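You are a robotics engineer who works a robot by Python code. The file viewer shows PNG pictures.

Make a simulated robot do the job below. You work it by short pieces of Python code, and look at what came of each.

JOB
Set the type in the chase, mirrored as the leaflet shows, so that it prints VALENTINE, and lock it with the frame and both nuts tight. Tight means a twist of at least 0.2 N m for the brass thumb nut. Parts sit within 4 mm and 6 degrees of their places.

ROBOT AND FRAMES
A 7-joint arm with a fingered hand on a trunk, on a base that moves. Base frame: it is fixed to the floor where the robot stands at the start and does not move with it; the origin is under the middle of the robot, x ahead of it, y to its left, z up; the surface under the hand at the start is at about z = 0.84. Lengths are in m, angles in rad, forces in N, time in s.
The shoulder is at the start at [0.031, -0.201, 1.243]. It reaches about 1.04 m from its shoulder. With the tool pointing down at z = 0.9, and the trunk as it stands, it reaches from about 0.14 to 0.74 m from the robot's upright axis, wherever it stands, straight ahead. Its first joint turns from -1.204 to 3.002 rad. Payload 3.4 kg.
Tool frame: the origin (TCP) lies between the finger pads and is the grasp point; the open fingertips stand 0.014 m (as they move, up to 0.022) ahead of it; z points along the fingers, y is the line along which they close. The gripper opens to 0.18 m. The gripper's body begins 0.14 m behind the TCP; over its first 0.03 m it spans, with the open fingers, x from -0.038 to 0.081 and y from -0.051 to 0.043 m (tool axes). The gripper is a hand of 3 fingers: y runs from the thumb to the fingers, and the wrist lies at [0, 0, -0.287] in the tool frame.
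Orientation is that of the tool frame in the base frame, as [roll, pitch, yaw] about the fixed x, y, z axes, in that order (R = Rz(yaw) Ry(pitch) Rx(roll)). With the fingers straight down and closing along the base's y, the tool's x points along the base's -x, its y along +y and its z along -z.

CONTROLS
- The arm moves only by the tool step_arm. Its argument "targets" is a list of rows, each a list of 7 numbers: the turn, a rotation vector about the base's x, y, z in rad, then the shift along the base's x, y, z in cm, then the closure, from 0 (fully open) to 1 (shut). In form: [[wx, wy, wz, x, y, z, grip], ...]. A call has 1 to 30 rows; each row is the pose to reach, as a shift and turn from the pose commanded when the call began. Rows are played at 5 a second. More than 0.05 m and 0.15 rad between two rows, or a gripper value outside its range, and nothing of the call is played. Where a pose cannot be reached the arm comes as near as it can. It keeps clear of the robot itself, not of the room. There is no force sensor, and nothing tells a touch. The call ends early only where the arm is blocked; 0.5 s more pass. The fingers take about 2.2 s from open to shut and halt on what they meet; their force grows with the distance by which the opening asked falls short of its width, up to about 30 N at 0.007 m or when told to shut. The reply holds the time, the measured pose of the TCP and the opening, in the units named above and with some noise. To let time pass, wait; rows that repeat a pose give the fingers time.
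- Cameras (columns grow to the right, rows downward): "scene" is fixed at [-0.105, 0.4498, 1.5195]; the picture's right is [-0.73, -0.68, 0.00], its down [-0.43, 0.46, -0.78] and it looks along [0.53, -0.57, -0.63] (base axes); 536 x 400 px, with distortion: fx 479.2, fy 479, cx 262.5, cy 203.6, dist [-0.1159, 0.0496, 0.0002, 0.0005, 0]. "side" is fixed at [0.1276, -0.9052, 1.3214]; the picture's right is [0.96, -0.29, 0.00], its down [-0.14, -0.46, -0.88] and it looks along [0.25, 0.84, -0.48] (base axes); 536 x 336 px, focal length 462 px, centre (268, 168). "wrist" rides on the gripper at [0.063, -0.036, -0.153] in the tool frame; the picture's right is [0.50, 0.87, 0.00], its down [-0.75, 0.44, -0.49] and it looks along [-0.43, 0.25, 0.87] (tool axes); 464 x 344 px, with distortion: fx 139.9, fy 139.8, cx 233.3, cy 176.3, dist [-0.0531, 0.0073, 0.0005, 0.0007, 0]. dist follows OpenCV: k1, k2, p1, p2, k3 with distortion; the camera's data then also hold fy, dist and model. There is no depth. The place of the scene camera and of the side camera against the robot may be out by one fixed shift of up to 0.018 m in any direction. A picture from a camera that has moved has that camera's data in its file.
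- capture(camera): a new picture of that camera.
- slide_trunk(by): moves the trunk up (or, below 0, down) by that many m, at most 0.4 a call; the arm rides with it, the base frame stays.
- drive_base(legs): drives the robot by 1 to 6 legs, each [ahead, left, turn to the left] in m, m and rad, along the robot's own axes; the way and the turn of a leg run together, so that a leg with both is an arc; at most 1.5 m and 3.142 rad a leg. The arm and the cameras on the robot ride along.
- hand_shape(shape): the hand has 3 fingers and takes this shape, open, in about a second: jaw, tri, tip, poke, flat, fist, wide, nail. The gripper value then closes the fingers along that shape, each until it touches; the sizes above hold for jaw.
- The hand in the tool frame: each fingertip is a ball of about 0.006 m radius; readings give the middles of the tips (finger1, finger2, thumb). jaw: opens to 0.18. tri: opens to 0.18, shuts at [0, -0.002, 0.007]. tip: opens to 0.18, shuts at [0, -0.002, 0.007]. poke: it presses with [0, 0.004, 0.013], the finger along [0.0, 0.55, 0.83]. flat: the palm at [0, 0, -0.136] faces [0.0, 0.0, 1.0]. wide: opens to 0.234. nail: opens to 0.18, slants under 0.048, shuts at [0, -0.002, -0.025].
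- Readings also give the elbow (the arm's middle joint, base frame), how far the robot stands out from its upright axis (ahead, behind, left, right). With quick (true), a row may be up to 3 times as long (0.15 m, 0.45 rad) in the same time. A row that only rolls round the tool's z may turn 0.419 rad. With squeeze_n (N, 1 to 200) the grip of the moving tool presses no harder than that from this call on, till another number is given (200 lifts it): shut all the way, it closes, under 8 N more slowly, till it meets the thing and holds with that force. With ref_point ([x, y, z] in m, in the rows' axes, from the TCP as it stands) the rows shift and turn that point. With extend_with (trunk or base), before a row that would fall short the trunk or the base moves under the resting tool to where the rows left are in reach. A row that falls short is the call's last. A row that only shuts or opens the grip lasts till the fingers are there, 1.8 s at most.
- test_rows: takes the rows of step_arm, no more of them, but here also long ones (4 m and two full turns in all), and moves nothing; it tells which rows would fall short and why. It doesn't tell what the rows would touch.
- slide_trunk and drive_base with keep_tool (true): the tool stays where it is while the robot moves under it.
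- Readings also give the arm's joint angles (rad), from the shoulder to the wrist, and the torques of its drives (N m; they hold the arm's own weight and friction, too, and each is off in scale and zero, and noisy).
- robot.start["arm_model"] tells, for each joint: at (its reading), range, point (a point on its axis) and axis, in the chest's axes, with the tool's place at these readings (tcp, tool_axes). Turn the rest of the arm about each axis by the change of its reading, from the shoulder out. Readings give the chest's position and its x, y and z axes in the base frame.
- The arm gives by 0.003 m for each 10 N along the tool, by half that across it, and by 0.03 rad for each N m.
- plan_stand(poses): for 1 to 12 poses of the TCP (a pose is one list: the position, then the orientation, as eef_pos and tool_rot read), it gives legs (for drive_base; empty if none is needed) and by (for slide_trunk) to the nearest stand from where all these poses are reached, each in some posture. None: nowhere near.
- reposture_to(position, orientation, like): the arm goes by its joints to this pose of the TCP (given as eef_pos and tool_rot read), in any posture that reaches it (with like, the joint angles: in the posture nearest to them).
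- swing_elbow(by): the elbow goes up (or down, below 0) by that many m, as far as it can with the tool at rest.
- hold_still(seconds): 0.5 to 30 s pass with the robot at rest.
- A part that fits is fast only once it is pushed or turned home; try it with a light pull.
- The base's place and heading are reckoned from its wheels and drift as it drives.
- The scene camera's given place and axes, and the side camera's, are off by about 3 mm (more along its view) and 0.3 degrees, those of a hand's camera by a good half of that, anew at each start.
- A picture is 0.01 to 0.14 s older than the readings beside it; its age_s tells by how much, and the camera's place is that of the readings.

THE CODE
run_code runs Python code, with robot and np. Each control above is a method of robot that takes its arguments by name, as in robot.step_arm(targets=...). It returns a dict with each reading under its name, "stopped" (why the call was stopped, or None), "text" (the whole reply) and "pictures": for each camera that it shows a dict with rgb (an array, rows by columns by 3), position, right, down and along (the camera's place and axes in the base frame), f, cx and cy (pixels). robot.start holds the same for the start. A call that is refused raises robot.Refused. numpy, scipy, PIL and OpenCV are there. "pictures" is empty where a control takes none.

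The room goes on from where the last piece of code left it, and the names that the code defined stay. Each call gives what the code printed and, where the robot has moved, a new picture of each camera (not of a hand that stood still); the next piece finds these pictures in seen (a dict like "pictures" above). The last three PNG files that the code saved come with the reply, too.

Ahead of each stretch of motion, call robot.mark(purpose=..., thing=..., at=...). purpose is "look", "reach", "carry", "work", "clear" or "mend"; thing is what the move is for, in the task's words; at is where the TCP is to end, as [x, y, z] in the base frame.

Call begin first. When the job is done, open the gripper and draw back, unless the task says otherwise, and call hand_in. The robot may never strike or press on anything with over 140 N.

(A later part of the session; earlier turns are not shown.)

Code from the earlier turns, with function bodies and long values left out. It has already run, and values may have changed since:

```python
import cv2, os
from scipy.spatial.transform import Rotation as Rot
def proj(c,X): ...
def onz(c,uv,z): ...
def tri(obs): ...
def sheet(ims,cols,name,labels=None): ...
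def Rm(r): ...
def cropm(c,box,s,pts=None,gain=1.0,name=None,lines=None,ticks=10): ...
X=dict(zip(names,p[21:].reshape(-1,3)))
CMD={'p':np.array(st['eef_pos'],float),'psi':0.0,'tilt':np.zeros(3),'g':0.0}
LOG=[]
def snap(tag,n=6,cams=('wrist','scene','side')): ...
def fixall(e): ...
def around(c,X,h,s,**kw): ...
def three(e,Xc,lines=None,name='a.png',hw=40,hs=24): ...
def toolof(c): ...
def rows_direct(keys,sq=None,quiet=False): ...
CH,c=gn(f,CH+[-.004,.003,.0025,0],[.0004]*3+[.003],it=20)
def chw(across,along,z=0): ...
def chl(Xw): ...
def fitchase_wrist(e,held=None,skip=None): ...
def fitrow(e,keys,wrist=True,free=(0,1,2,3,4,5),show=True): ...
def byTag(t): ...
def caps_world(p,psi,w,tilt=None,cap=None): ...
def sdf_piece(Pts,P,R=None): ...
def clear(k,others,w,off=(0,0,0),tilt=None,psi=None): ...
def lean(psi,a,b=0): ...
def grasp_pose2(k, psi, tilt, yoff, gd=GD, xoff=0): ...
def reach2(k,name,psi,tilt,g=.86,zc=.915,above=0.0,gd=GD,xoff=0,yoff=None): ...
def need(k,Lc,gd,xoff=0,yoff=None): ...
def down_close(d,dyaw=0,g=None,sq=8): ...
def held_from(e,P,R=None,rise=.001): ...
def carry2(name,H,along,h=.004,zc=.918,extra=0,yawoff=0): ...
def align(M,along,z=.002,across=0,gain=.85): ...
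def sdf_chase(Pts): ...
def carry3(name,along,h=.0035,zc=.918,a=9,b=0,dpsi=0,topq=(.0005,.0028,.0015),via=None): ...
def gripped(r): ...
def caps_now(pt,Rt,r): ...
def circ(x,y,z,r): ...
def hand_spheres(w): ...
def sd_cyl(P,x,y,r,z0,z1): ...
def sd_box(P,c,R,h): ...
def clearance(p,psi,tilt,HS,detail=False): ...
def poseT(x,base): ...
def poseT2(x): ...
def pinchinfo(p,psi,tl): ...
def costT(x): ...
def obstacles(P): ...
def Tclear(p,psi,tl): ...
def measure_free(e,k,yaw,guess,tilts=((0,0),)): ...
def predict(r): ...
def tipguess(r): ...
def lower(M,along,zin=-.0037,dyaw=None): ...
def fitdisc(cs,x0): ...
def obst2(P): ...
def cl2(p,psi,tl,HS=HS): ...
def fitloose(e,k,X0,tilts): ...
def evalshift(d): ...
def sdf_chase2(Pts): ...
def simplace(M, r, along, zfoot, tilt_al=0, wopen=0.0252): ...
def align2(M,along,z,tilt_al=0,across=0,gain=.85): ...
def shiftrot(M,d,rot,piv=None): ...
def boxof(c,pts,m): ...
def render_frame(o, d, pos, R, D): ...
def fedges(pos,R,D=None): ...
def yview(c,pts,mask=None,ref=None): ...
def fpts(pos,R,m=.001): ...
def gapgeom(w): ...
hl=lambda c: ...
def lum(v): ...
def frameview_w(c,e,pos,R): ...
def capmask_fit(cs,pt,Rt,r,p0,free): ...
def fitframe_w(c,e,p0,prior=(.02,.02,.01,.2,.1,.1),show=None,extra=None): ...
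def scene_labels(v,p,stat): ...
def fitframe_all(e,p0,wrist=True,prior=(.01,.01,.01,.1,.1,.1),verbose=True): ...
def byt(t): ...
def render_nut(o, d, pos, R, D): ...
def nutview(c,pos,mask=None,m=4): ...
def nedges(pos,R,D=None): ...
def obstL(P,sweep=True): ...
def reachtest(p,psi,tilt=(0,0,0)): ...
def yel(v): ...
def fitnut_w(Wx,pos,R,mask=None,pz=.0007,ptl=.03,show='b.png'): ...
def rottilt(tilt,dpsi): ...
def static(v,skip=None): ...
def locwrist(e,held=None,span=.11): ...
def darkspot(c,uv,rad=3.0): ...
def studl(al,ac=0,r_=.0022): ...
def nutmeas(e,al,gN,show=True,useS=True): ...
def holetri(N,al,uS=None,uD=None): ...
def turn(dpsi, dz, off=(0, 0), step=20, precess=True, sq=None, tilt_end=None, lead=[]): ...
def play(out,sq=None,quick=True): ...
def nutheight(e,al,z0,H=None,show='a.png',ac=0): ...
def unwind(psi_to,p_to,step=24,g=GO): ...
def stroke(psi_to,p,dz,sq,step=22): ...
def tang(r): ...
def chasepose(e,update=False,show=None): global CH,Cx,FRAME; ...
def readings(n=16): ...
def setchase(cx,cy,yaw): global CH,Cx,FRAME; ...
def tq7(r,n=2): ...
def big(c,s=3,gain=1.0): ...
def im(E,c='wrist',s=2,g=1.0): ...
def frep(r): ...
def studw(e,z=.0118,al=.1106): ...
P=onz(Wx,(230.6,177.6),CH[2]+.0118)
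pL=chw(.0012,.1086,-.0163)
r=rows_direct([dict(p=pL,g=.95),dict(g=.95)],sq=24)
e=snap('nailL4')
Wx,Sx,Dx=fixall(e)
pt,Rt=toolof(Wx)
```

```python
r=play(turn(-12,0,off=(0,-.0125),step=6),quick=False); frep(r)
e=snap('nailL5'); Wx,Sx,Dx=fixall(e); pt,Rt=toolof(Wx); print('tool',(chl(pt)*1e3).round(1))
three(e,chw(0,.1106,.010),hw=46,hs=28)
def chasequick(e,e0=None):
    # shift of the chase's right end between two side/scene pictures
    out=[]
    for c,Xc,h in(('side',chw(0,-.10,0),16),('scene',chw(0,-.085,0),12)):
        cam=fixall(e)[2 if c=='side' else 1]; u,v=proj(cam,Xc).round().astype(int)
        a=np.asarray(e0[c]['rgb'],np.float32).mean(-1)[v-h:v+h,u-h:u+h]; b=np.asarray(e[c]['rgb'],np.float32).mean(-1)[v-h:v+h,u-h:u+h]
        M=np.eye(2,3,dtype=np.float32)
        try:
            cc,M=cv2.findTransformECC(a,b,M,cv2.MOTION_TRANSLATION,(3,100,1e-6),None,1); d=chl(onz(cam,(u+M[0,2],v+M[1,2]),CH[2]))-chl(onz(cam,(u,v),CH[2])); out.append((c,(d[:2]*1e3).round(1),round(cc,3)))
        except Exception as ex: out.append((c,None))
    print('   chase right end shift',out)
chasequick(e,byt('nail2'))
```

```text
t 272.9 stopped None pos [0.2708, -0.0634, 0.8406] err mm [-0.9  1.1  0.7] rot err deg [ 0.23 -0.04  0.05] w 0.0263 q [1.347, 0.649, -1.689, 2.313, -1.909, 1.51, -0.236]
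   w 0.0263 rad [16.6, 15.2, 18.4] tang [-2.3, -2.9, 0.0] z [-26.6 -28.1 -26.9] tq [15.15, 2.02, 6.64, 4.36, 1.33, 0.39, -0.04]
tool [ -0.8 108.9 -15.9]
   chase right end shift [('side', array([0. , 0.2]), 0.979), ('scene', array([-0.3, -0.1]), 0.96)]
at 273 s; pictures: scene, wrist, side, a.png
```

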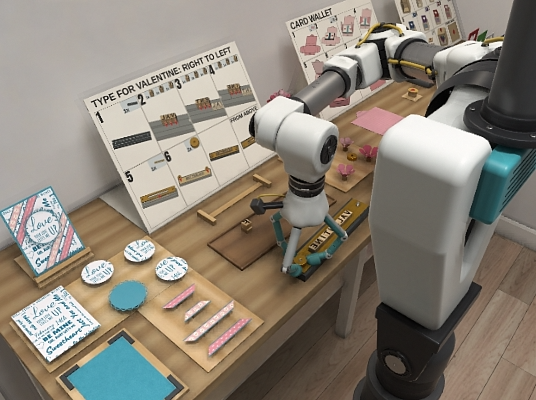

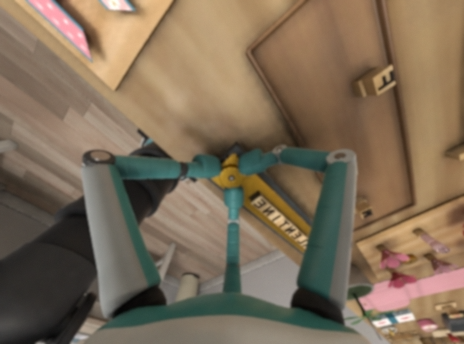

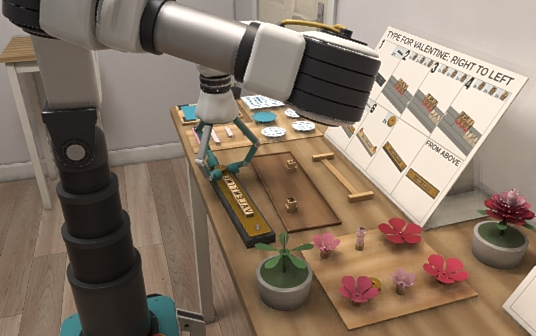

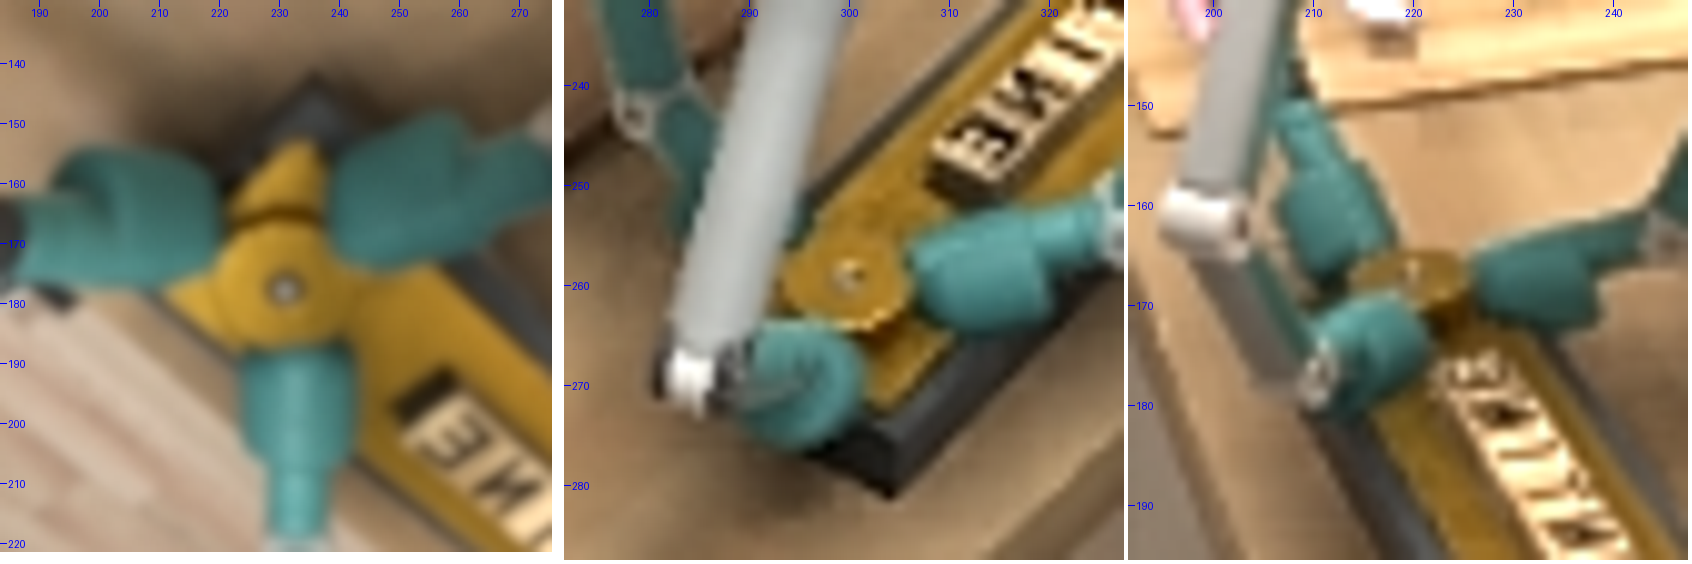

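```python
AM=robot.start['arm_model']; print(AM if len(str(AM))<2500 else str(AM)[:2500])
print([(E['tag'],E['r']['joint torques'][6]) for E in LOG if 'joint torques' in E['r']])
```

```text
{'at': [1.62734, 0.81647, -1.13813, 1.70972, -1.49418, 2.01306, 2.48325], 'range': [[-1.15192, 2.96706], [-0.40143, 2.56563], [-2.56563, 2.56563], [0.03491, 2.51327], [-2.86234, 2.86234], [-2.00713, 2.00713], [-3.00197, 3.00197]], 'point': [[0.0161, -0.1206, 0.001], [0.0161, -0.1955, 0.0014], [0.095, -0.2796, 0.0064], [0.2995, -0.4558, 0.0329], [0.3848, -0.3946, 0.0869], [0.4615, -0.1804, 0.1918], [0.4638, -0.1809, 0.1368]], 'axis': [[-0.0002, -1.0, 0.0044], [0.0596, -0.0044, -0.9982], [0.6835, -0.7287, 0.044], [-0.3592, -0.2832, 0.8893], [0.5347, 0.7185, 0.4447], [-0.7902, 0.6117, -0.0382], [0.0418, -0.0084, -0.9991]], 'slides': [False, False, False, False, False, False, False], 'tcp': [0.4735, -0.1828, -0.0952], 'tool_axes': [[-0.9991, -0.0001, -0.0418], [0.0002, 1.0, -0.0084], [0.0418, -0.0084, -0.9991]]}
[('start', -0.12), ('aboveV', -0.07), ('atV', -0.1), ('gripV', -0.03), ('hoverV', 0.02), ('hoverV2', -0.04), ('inV', -0.06), ('relV', -0.08), ('atA', -0.14), ('gripA', -0.07), ('atA2', -0.09), ('gripA2', -0.09), ('hoverA', -0.09), ('hoverA2', -0.06), ('inA', -0.12), ('relA', -0.05), ('overL', -0.13), ('gripL', -0.11), ('hoverL', -0.13), ('hoverL2', -0.05), ('inL', -0.09), ('relL', -0.05), ('overE', -0.13), ('hoverE', -0.14), ('hoverE2', -0.01), ('inE', -0.09), ('relE', -0.07), ('relE2', 0.0), ('overN', -0.13), ('hoverN', -0.11), ('hoverN2', -0.11), ('inN', -0.11), ('relN', -0.04), ('overT', -0.08), ('overT2', -0.06), ('gripT', -0.09), ('overSpot', -0.09), ('downSpot', -0.01), ('relSpot', -0.14), ('overT3', -0.11), ('hoverT', -0.15), ('inT', -0.07), ('relT', -0.1), ('overI', -0.03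), ('hoverI', -0.09), ('hoverI2', -0.09), ('inI', -0.07), ('relI', -0.07), ('relI2', -0.12), ('relI3', -0.03), ('I_now', -0.03), ('I_nudged', -0.13), ('overN2', -0.08), ('hoverN3', -0.11), ('hoverN4', -0.15), ('inN3', 0.02), ('relN3', -0.12), ('pushed', -0.1), ('overE2', -0.04), ('hoverE3', -0.1), ('hoverE4', -0.03), ('hoverE5', -0.04), ('inE3', -0.12), ('relE3', -0.08), ('overF', -0.12), ('gripF', -0.04), ('liftF', -0.01), ('atF2', -0.08), ('liftF2', -0.2), ('atF3', -0.1), ('gripF3', -0.06), ('liftF3', -0.05), ('liftF4', -0.06), ('atF4', 0.0), ('liftF5', -0.14), ('atF5', -0.04), ('gripF6', -0.11), ('liftF6', -0.02), ('liftF7', -0.08), ('hoverF', -0.12), ('hoverF2', -0.11), ('inF', -0.11), ('relF', -0.03), ('overNL', -0.04), ('atNL', -0.03), ('gripNL', 0.06), ('liftNL', -0.09), ('hoverNL', -0.17), ('hoverNL2', -0.06), ('onNL', 0.06), ('onNL2', -0.01), ('turnL1', -0.01), ('backL1', -0.09), ('turnL2', -0.06), ('turnL3', -0.08), ('turnL4', -0.05), ('turnL5', 0.07), ('tightL1', 0.12), ('tightL2', -0.01), ('offL', -0.15), ('lowL', -0.01), ('twL1', 0.07), ('nail1', -0.07), ('nail2', -0.07), ('nailL1', -0.16), ('nailL2', -0.16), ('nailL3', -0.02), ('nailL4', -0.18), ('nailL5', -0.04)]
at 273 s; pictures: none, as the robot has not moved
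```

```python
def armfk(r):
    q=np.array(r['joint angles'])-np.array(AM['at']); C=np.array(r['chest axes']).T; o=np.array(r['chest position'])
    R=np.eye(3); t=np.zeros(3); Z=[];P=[];Rs=[]
    for j in range(7):
        a=R@np.array(AM['axis'][j]); p=R@np.array(AM['point'][j])+t
        Rj=Rot.from_rotvec(a/np.linalg.norm(a)*q[j]).as_matrix(); R=Rj@R; t=Rj@(t-p)+p
        Z.append(C@a); P.append(o+C@p); Rs.append(C@R)
    return np.array(Z),np.array(P),Rs,o+C@(R@np.array(AM['tcp'])+t)
def Yg(r):
    Z,P,Rs,tcp=armfk(r); g=np.array([0,0,9.81]); Y=np.zeros((7,28))
    for j in range(7):
        for i in range(j,7):
            Y[j,4*i]=Z[j]@np.cross(P[i]-P[j],g)
            for k in range(3): Y[j,4*i+1+k]=Z[j]@np.cross(Rs[i][:,k],g)
    return Y
free=[E for E in LOG if any(E['tag'].startswith(s) for s in('start','above','hover','over','lift','off','nail1','nailL1','back','rel')) and 'joint torques' in E['r']]
Ys=np.array([Yg(E['r']) for E in free]); Ts=np.array([E['r']['joint torques'] for E in free])
from scipy.optimize import least_squares
sg=np.array([.8,.8,.6,.6,.2,.2,.05])
def res(x): return np.r_[(((Ys@x[:28])*(1+x[28:35])+x[35:]-Ts)/sg).ravel(),x[:28]/5,x[28:35]/.05,x[35:]/(3*sg)]
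o=least_squares(res,np.zeros(42)); xg=o.x; R_=((Ys@xg[:28])*(1+xg[28:35])+xg[35:]-Ts); sg2=R_.std(0); print(len(free),'std',sg2.round(3),'scale',xg[28:35].round(3),'zero',xg[35:].round(3))
def wrench(r,P0=None,show=True):
    Z,P,Rs,tcp=armfk(r); d=np.array(r['joint torques'])-((Yg(r)@xg[:28])*(1+xg[28:35])+xg[35:])
    if P0 is None: P0=tcp+Rm(r)@np.mean(r['fingertips'],0)*[0,0,1]
    J=np.c_[np.cross(Z,P0-P),Z[:,2]]   # force and upright moment that the hand puts on the world
    A=J/sg2[:,None]; x=np.linalg.lstsq(A,d/sg2,rcond=None)[0]; s=np.sqrt(np.diag(np.linalg.inv(A.T@A)))
    Ft=Rm(r).T@x[:3]
    if show: print('   F base',x[:3].round(1),'F tool',Ft.round(1),'cw twist %.3f'%-x[3],'+-',s.round(2))
    return x
for t in ['turnL3','turnL4','turnL5','tightL1','tightL2','lowL','twL1','nailL1','nailL2','nailL3','nailL4','nailL5']:
    print(t,end=''); wrench(byt(t)['r'])
```

```text
62 std [0.528 0.516 0.354 0.297 0.09  0.117 0.046] scale [-0.01  -0.003  0.023 -0.012  0.004 -0.001 -0.001] zero [-0.106  0.467 -0.449  0.354  0.006 -0.083 -0.087]
turnL3   F base [-0.4  1.7  2.4] F tool [-0.8  1.6 -2.4] cw twist 0.011 +- [0.33 0.37 1.   0.05]
turnL4   F base [0.6 1.8 4.9] F tool [-1.6  1.  -4.9] cw twist 0.037 +- [0.33 0.37 1.   0.05]
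turnL5   F base [-4.1  1.5  1.8] F tool [ 2.2  3.8 -1.8] cw twist 0.160 +- [0.33 0.38 1.   0.05]
tightL1   F base [ 0.9 -1.1  3.6] F tool [-0.4  1.3 -3.6] cw twist 0.200 +- [0.32 0.37 1.01 0.05]
tightL2   F base [ 2.3 -3.1 -0.9] F tool [0.4 3.9 0.9] cw twist 0.090 +- [0.33 0.38 1.   0.05]
lowL   F base [ 0.1  1.  -5.9] F tool [ 0.8 -0.6  5.9] cw twist 0.074 +- [0.31 0.38 0.97 0.05]
twL1   F base [-4.8 -2.2  0.1] F tool [-5.2 -0.8 -0.2] cw twist 0.162 +- [0.31 0.38 0.98 0.05]
nailL1   F base [-0.1  0.3 -1.1] F tool [ 0.1 -0.3  1.1] cw twist -0.074 +- [0.34 0.42 0.95 0.05]
nailL2   F base [ 0.   0.  -1.9] F tool [ 0.  -0.   1.9] cw twist -0.052 +- [0.34 0.42 0.95 0.05]
nailL3   F base [-0.1 -0.5 -2.4] F tool [-0.3  0.4  2.4] cw twist 0.059 +- [0.34 0.42 0.95 0.05]
nailL4   F base [ 0.9 -2.6  0.3] F tool [-0.6  2.6 -0.3] cw twist -0.093 +- [0.34 0.42 0.95 0.05]
nailL5   F base [-2.1 -1.9  3. ] F tool [-2.6  1.  -3. ] cw twist 0.043 +- [0.34 0.42 0.96 0.05]
at 273 s; pictures: none, as the robot has not moved
```

```python
def tstep(dpsi,dz,off,tag,sq=None,step=7,ref='nail2',al=.1106):
    r=play(turn(dpsi,dz,off=off,step=step),sq=sq,quick=False); frep(r); wrench(r)
    e=snap(tag); Wx,Sx,Dx=fixall(e); pt,Rt=toolof(Wx); print('   tool',(chl(pt)*1e3).round(1),'psi',CMD['psi'])
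    three(e,chw(0,al,.010),hw=46,hs=28); 
    if al>0: chasequick(e,byt(ref))
    return e
e=tstep(-14,-.003,(0,-.010),'nailL6')
```

```text
t 274.0 stopped None pos [0.271, -0.0626, 0.8406] err mm [1.6 2.4 3.7] rot err deg [0.08 0.07 0.59] w 0.025 q [1.316, 0.649, -1.66, 2.311, -1.918, 1.538, -0.007]
   w 0.025 rad [16.9, 15.2, 16.9] tang [-5.0, -2.9, 0.1] z [-27.1 -28.1 -26.7] tq [11.92, 2.39, 3.27, 3.81, 1.92, 0.77, 0.12]
   F base [-5.8 -3.7 -4.9] F tool [-6.2  3.   4.9] cw twist 0.218 +- [0.34 0.42 0.95 0.05]
   tool [ -1.8 110.8 -16.5] psi 186.0
   chase right end shift [('side', array([-0.2,  0.2]), 0.979), ('scene', array([-0.4, -0.4]), 0.954)]
at 274 s; pictures: scene, wrist, side, a.png
```

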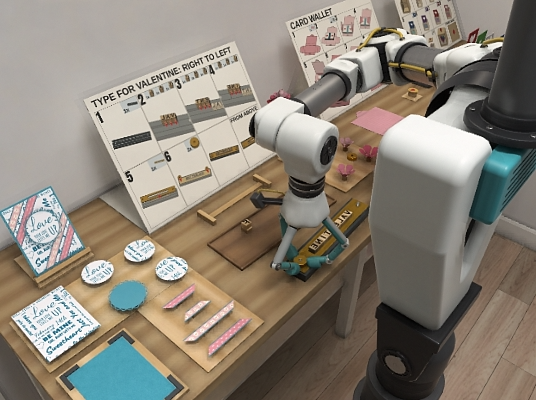

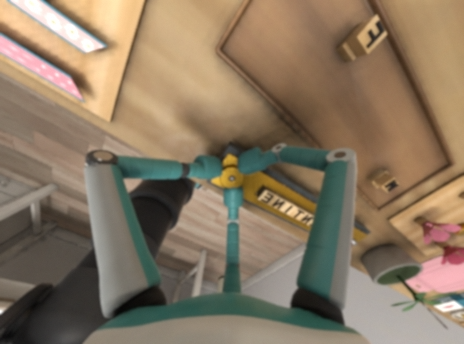

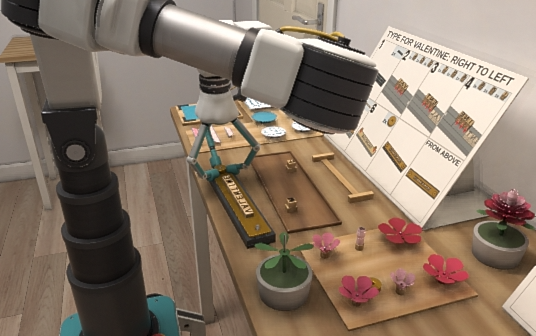

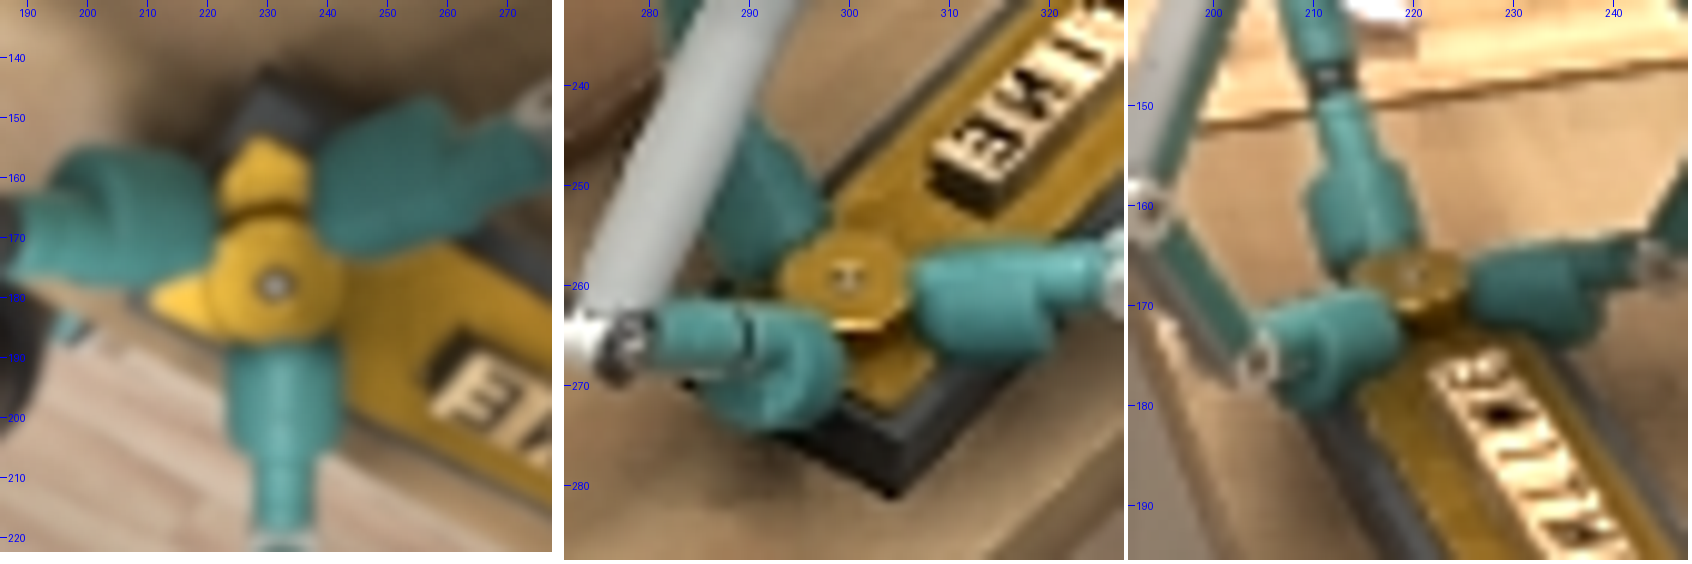

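```python
e=tstep(-12,0,(.002,.001),'nailL7')
```

```text
t 275.0 stopped None pos [0.2707, -0.0612, 0.8392] err mm [1.1 3.4 2.3] rot err deg [ 0.2  -0.02  0.96] w 0.025 q [1.3, 0.654, -1.646, 2.311, -1.927, 1.545, 0.19]
   w 0.025 rad [16.9, 14.8, 16.9] tang [-5.0, -0.6, 0.1] z [-27.1 -27.4 -26.7] tq [11.95, 4.02, 3.9, 3.74, 1.74, 1.22, 0.39]
   F base [-4.8 -5.3 -3.3] F tool [-4.3  5.7  3.3] cw twist 0.485 +- [0.34 0.42 0.95 0.05]
   tool [ -1.4 110.2 -17. ] psi 174.0
   chase right end shift [('side', array([-0.4,  0. ]), 0.973), ('scene', array([-0.6, -0.3]), 0.934)]
at 275 s; pictures: scene, wrist, side, a.png
```

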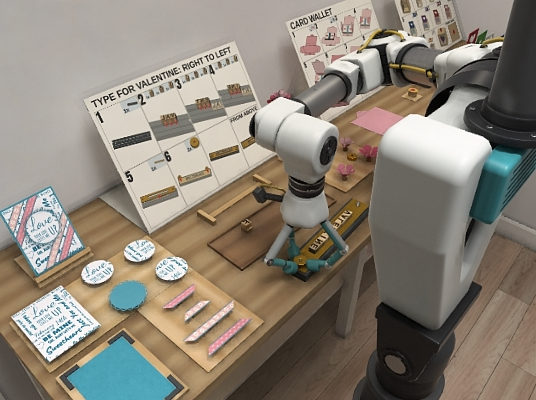

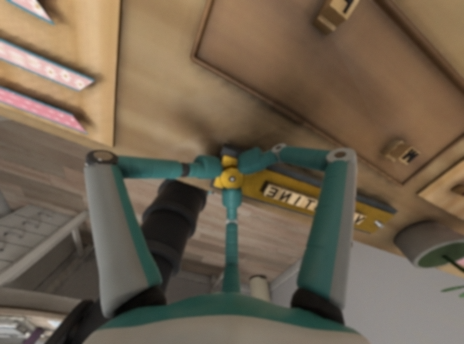

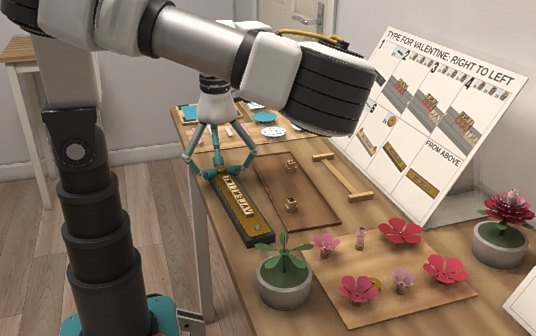

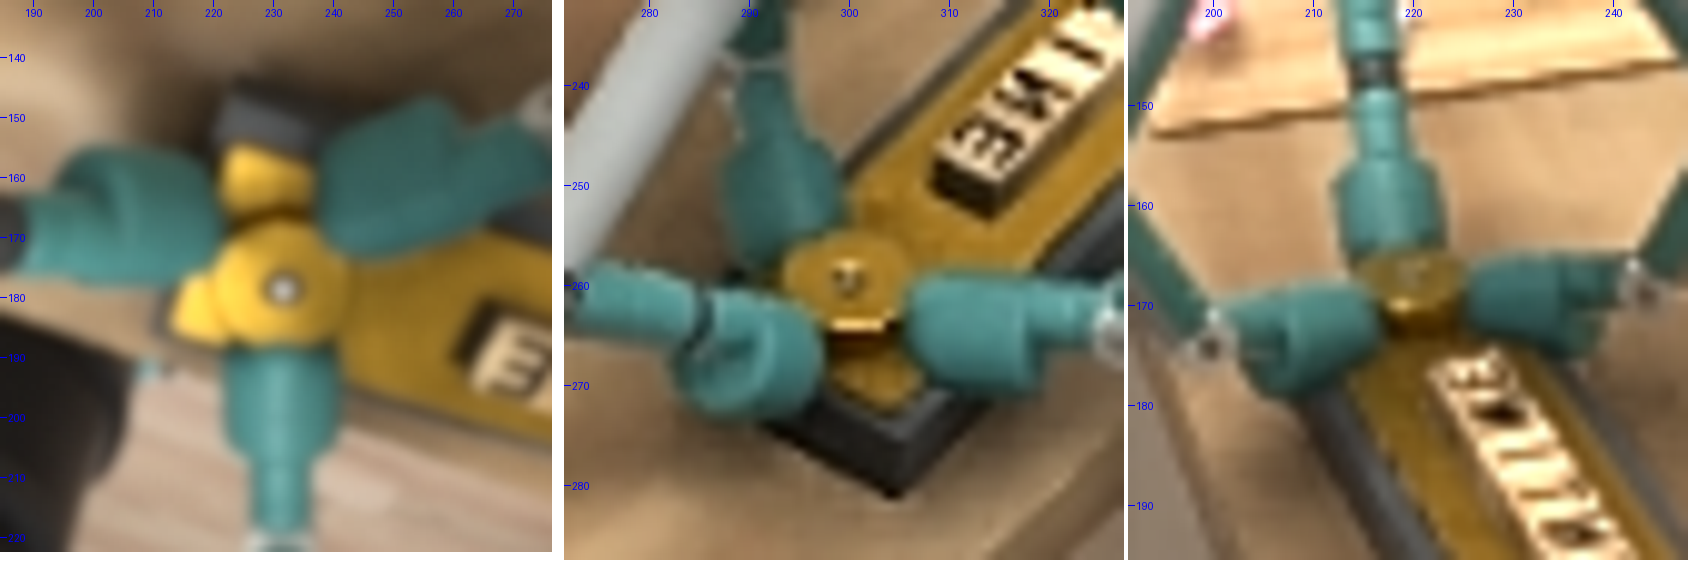

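```python
e0=byt('nail2'); W0,S0,D0=fixall(e0)
nR=np.array(X['nR']); print(nR)
cropm(D0,(320,205,490,330),10,pts=[nR]).save('a.png')
E1=byt('overN'); W1,S1,D1=fixall(E1)
cropm(S1,(290,105,400,200),14,pts=[nR]).save('b.png')
cropm(S0,(290,105,400,200),14,pts=[nR]).save('c.png')
```

```text
[ 0.4203 -0.4507  0.8514]
at 275 s; pictures: a.png, b.png, c.png
```

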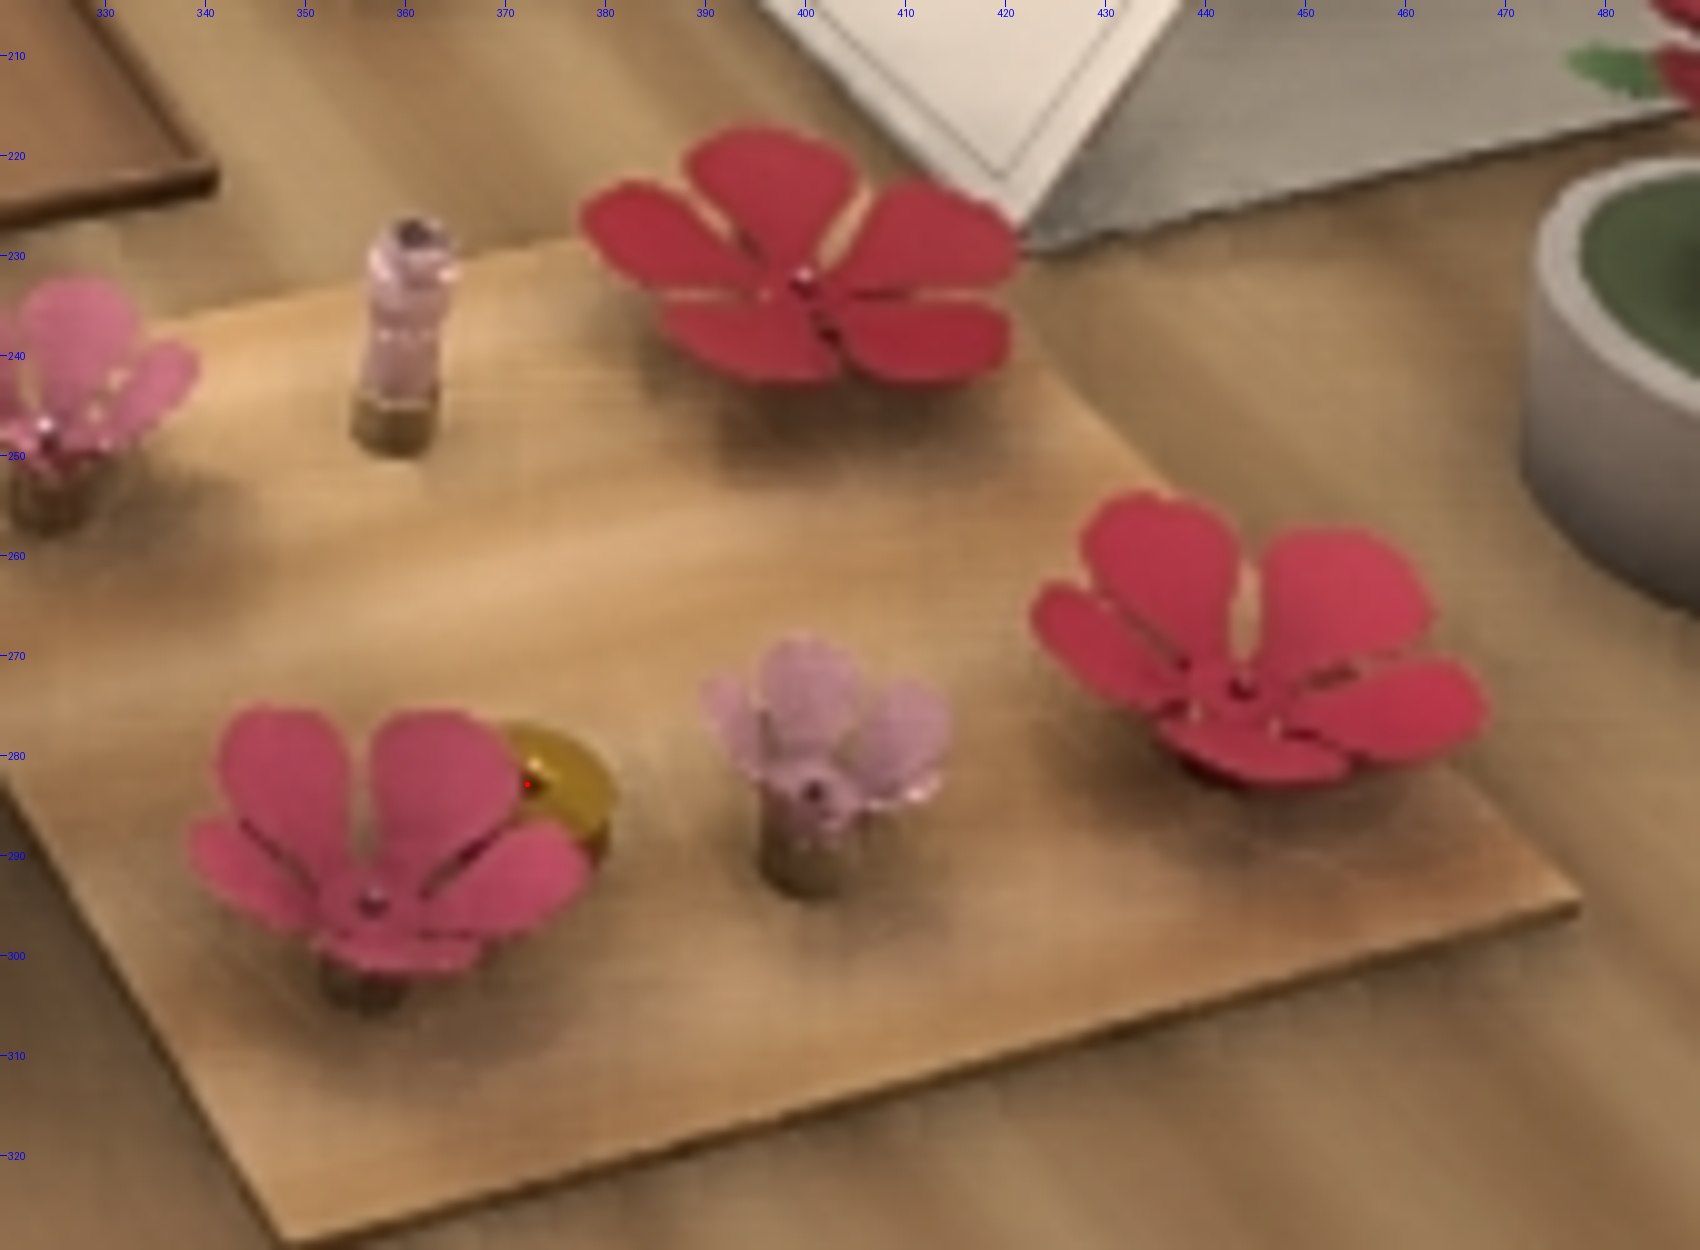

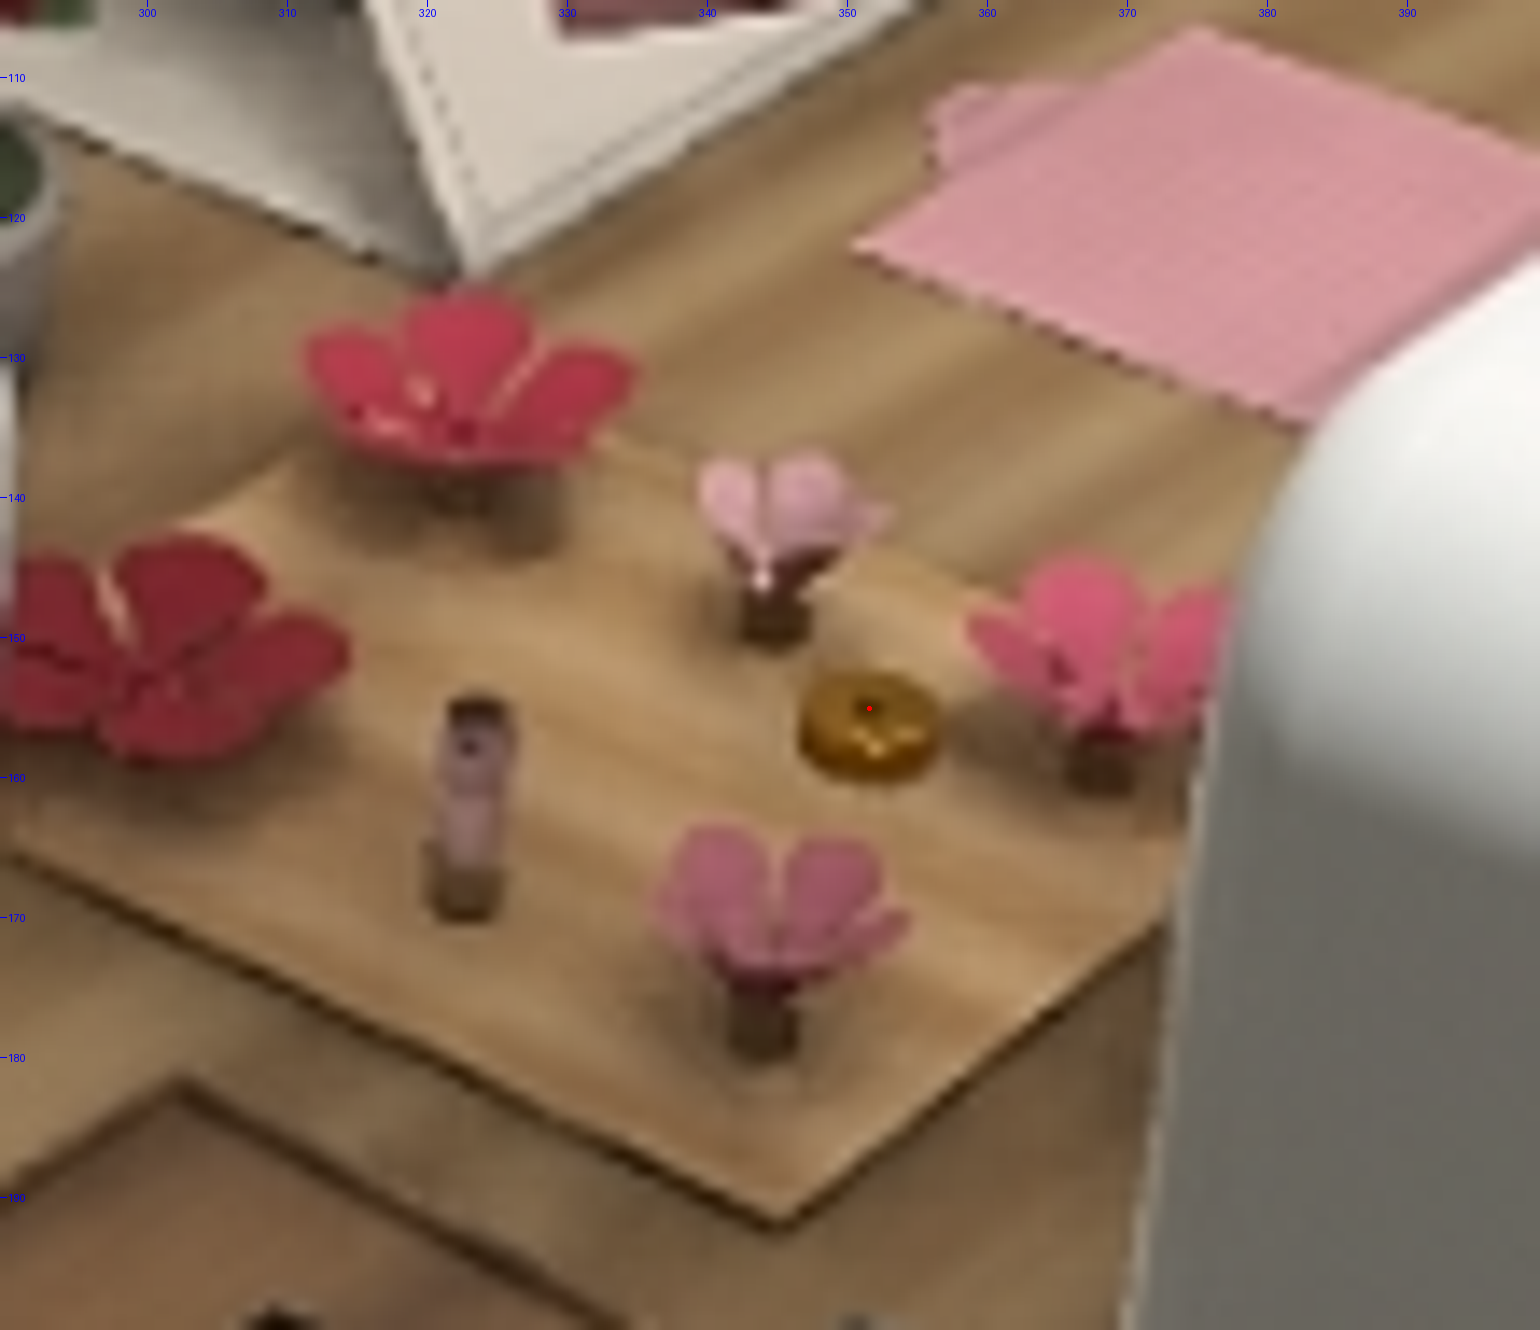

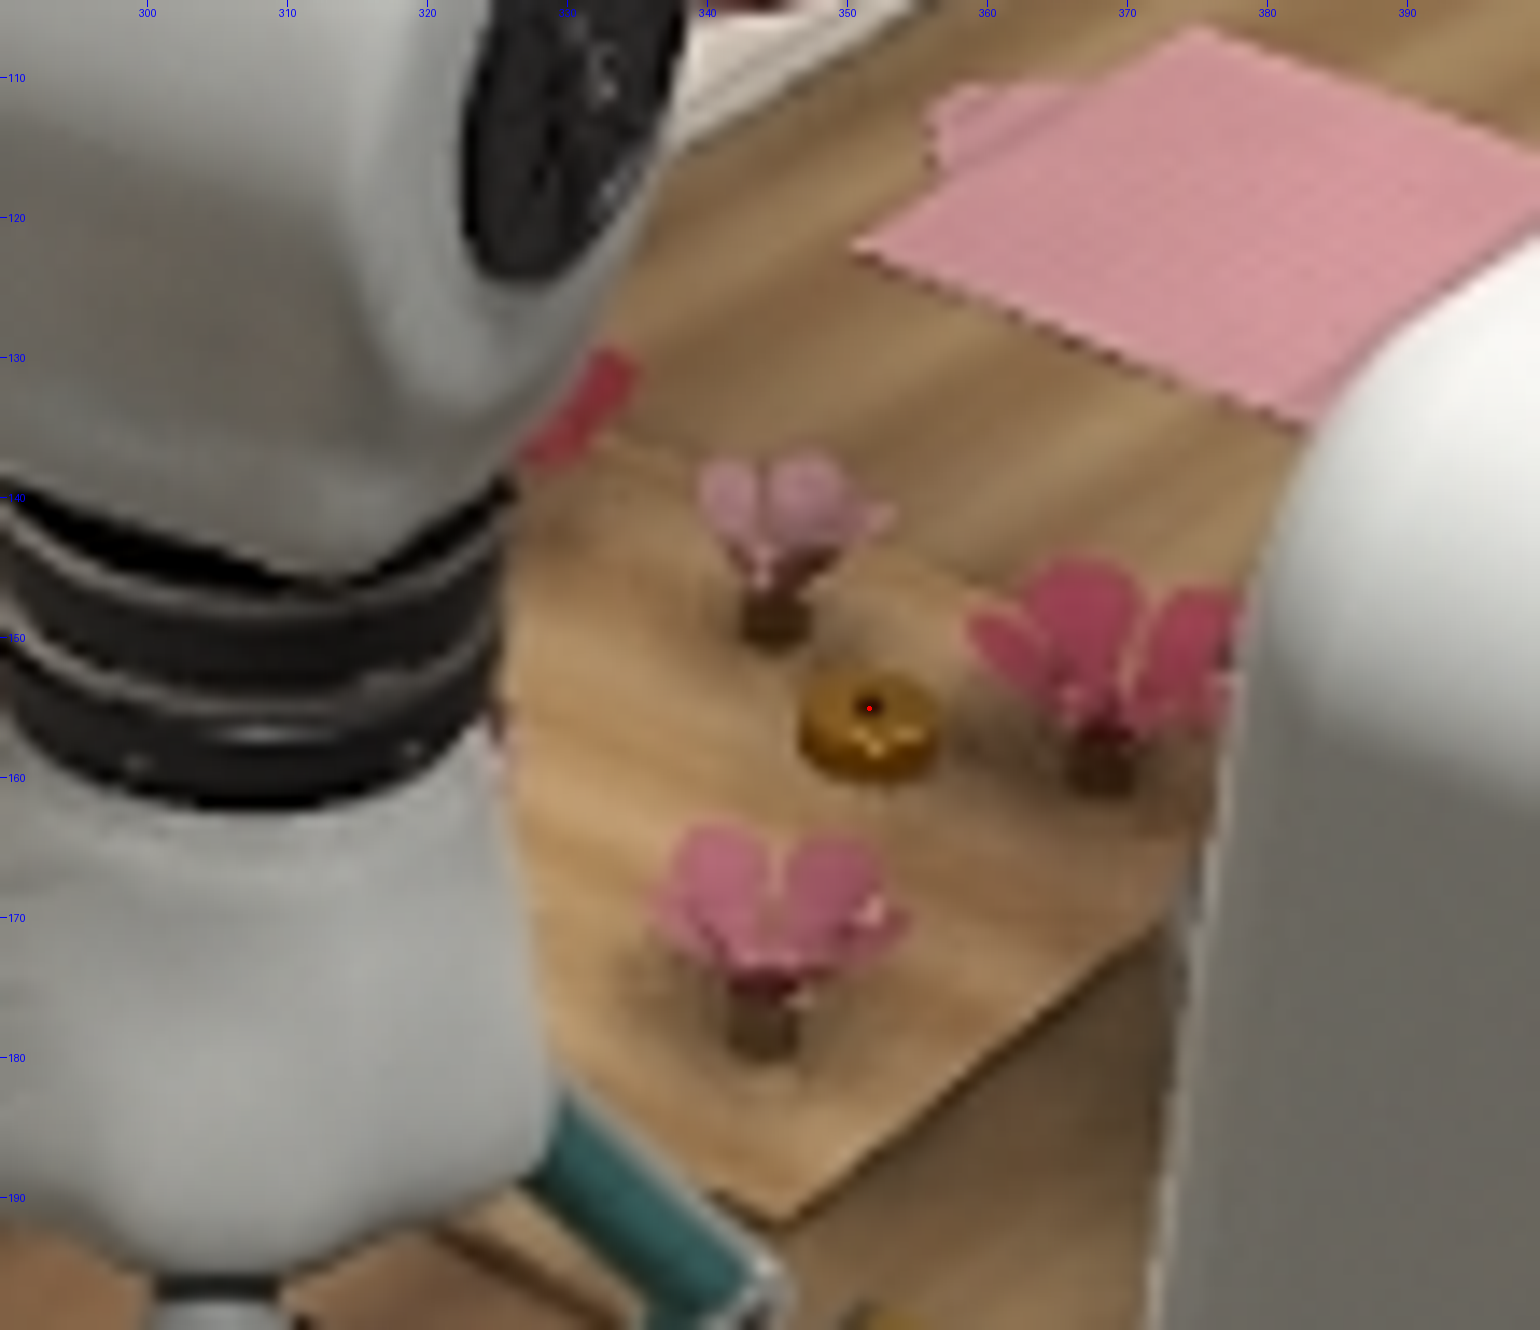

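```python
PG={'A':((355.8,303.0),(368.0,159.8)),'B':((400.0,291.5),(344.6,149.7)),'C':((324.3,255.7),(343.9,179.0)),'bud':((358.8,247.8),(322.5,169.0)),'nut':((372.6,282.3),(351.6,155.0))}
PEG={}
for k,(d,s) in PG.items():
    o=tri([(D0,d),(S1,s)]); print(k,o); PEG[k]=np.array(o[0])
def circ(c,r,z,n=60): t=np.linspace(0,2*np.pi,n); return np.c_[c[0]+r*np.cos(t),c[1]+r*np.sin(t),np.full(n,z)]
from scipy.optimize import least_squares
rimpts={'A':([(346,275),(364,275.3),(338.6,289),(378.3,291),(362,301.5)],[(366.5,144.2),(358.6,149.3),(376,146.3)]),
 'B':([(399.8,268),(389.8,274),(413.5,274),(413.5,283)],[(341,137),(347.5,136.6),(353,141.3)]),
 'C':([(327,232),(339,241)],[(340.5,163.2),(350,164.3),(354.4,170.2),(336.2,169)])}
RIM={}
for k,(ds,ss) in rimpts.items():
    c=PEG[k]
    def f(x):
        return [np.linalg.norm(onz(cam,uv,x[1])[:2]-c[:2])-x[0] for cam,L in((D0,ds),(S1,ss)) for uv in L]
    o=least_squares(f,[.025,.87]); RIM[k]=o.x; print(k,o.x.round(4),(np.array(f(o.x))*1e3).round(1))
a=cropm(D0,(310,220,430,315),8,pts=[p for k in RIM for p in circ(PEG[k],*RIM[k])]); b=cropm(S1,(315,125,390,195),11,pts=[p for k in RIM for p in circ(PEG[k],*RIM[k])]); sheet([a,b],2,'a.png')
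cropm(D0,(235,205,345,320),10).save('b.png')
W7=fixall(byt('nailL7'))[0]
sheet([around(fixall(byt(t))[0],np.array([.29,-.40,.90]),50,6) for t in ['hoverV','relV','hoverA','hoverL','nailL7','hoverF']],3,'c.png')
```

```text
A (array([ 0.3836, -0.4726,  0.843 ]), [array([ 0.13, -0.11]), array([0.07, 0.07])])
B (array([ 0.4556, -0.4711,  0.843 ]), [array([-0.11,  0.1 ]), array([-0.05, -0.06])])
C (array([ 0.3812, -0.3624,  0.8427]), [array([-0.2 ,  0.16]), array([-0.12, -0.13])])
bud (array([ 0.4443, -0.3605,  0.8428]), [array([-0.13,  0.11]), array([-0.07, -0.09])])
nut (array([ 0.4206, -0.4504,  0.852 ]), [array([-0.19,  0.16]), array([-0.1 , -0.11])])
A [0.0276 0.8726] [ 0.7  0.2 -0.1  0.5 -0.4  0.2  0.1 -1.2]
B [0.0183 0.8723] [-0.2 -0.3 -0.5 -0.1  0.   0.4  0.7]
C [0.0222 0.8741] [ 0.8 -0.2  0.2 -0.9  0.2 -0. ]
at 275 s; pictures: a.png, b.png, c.png
```

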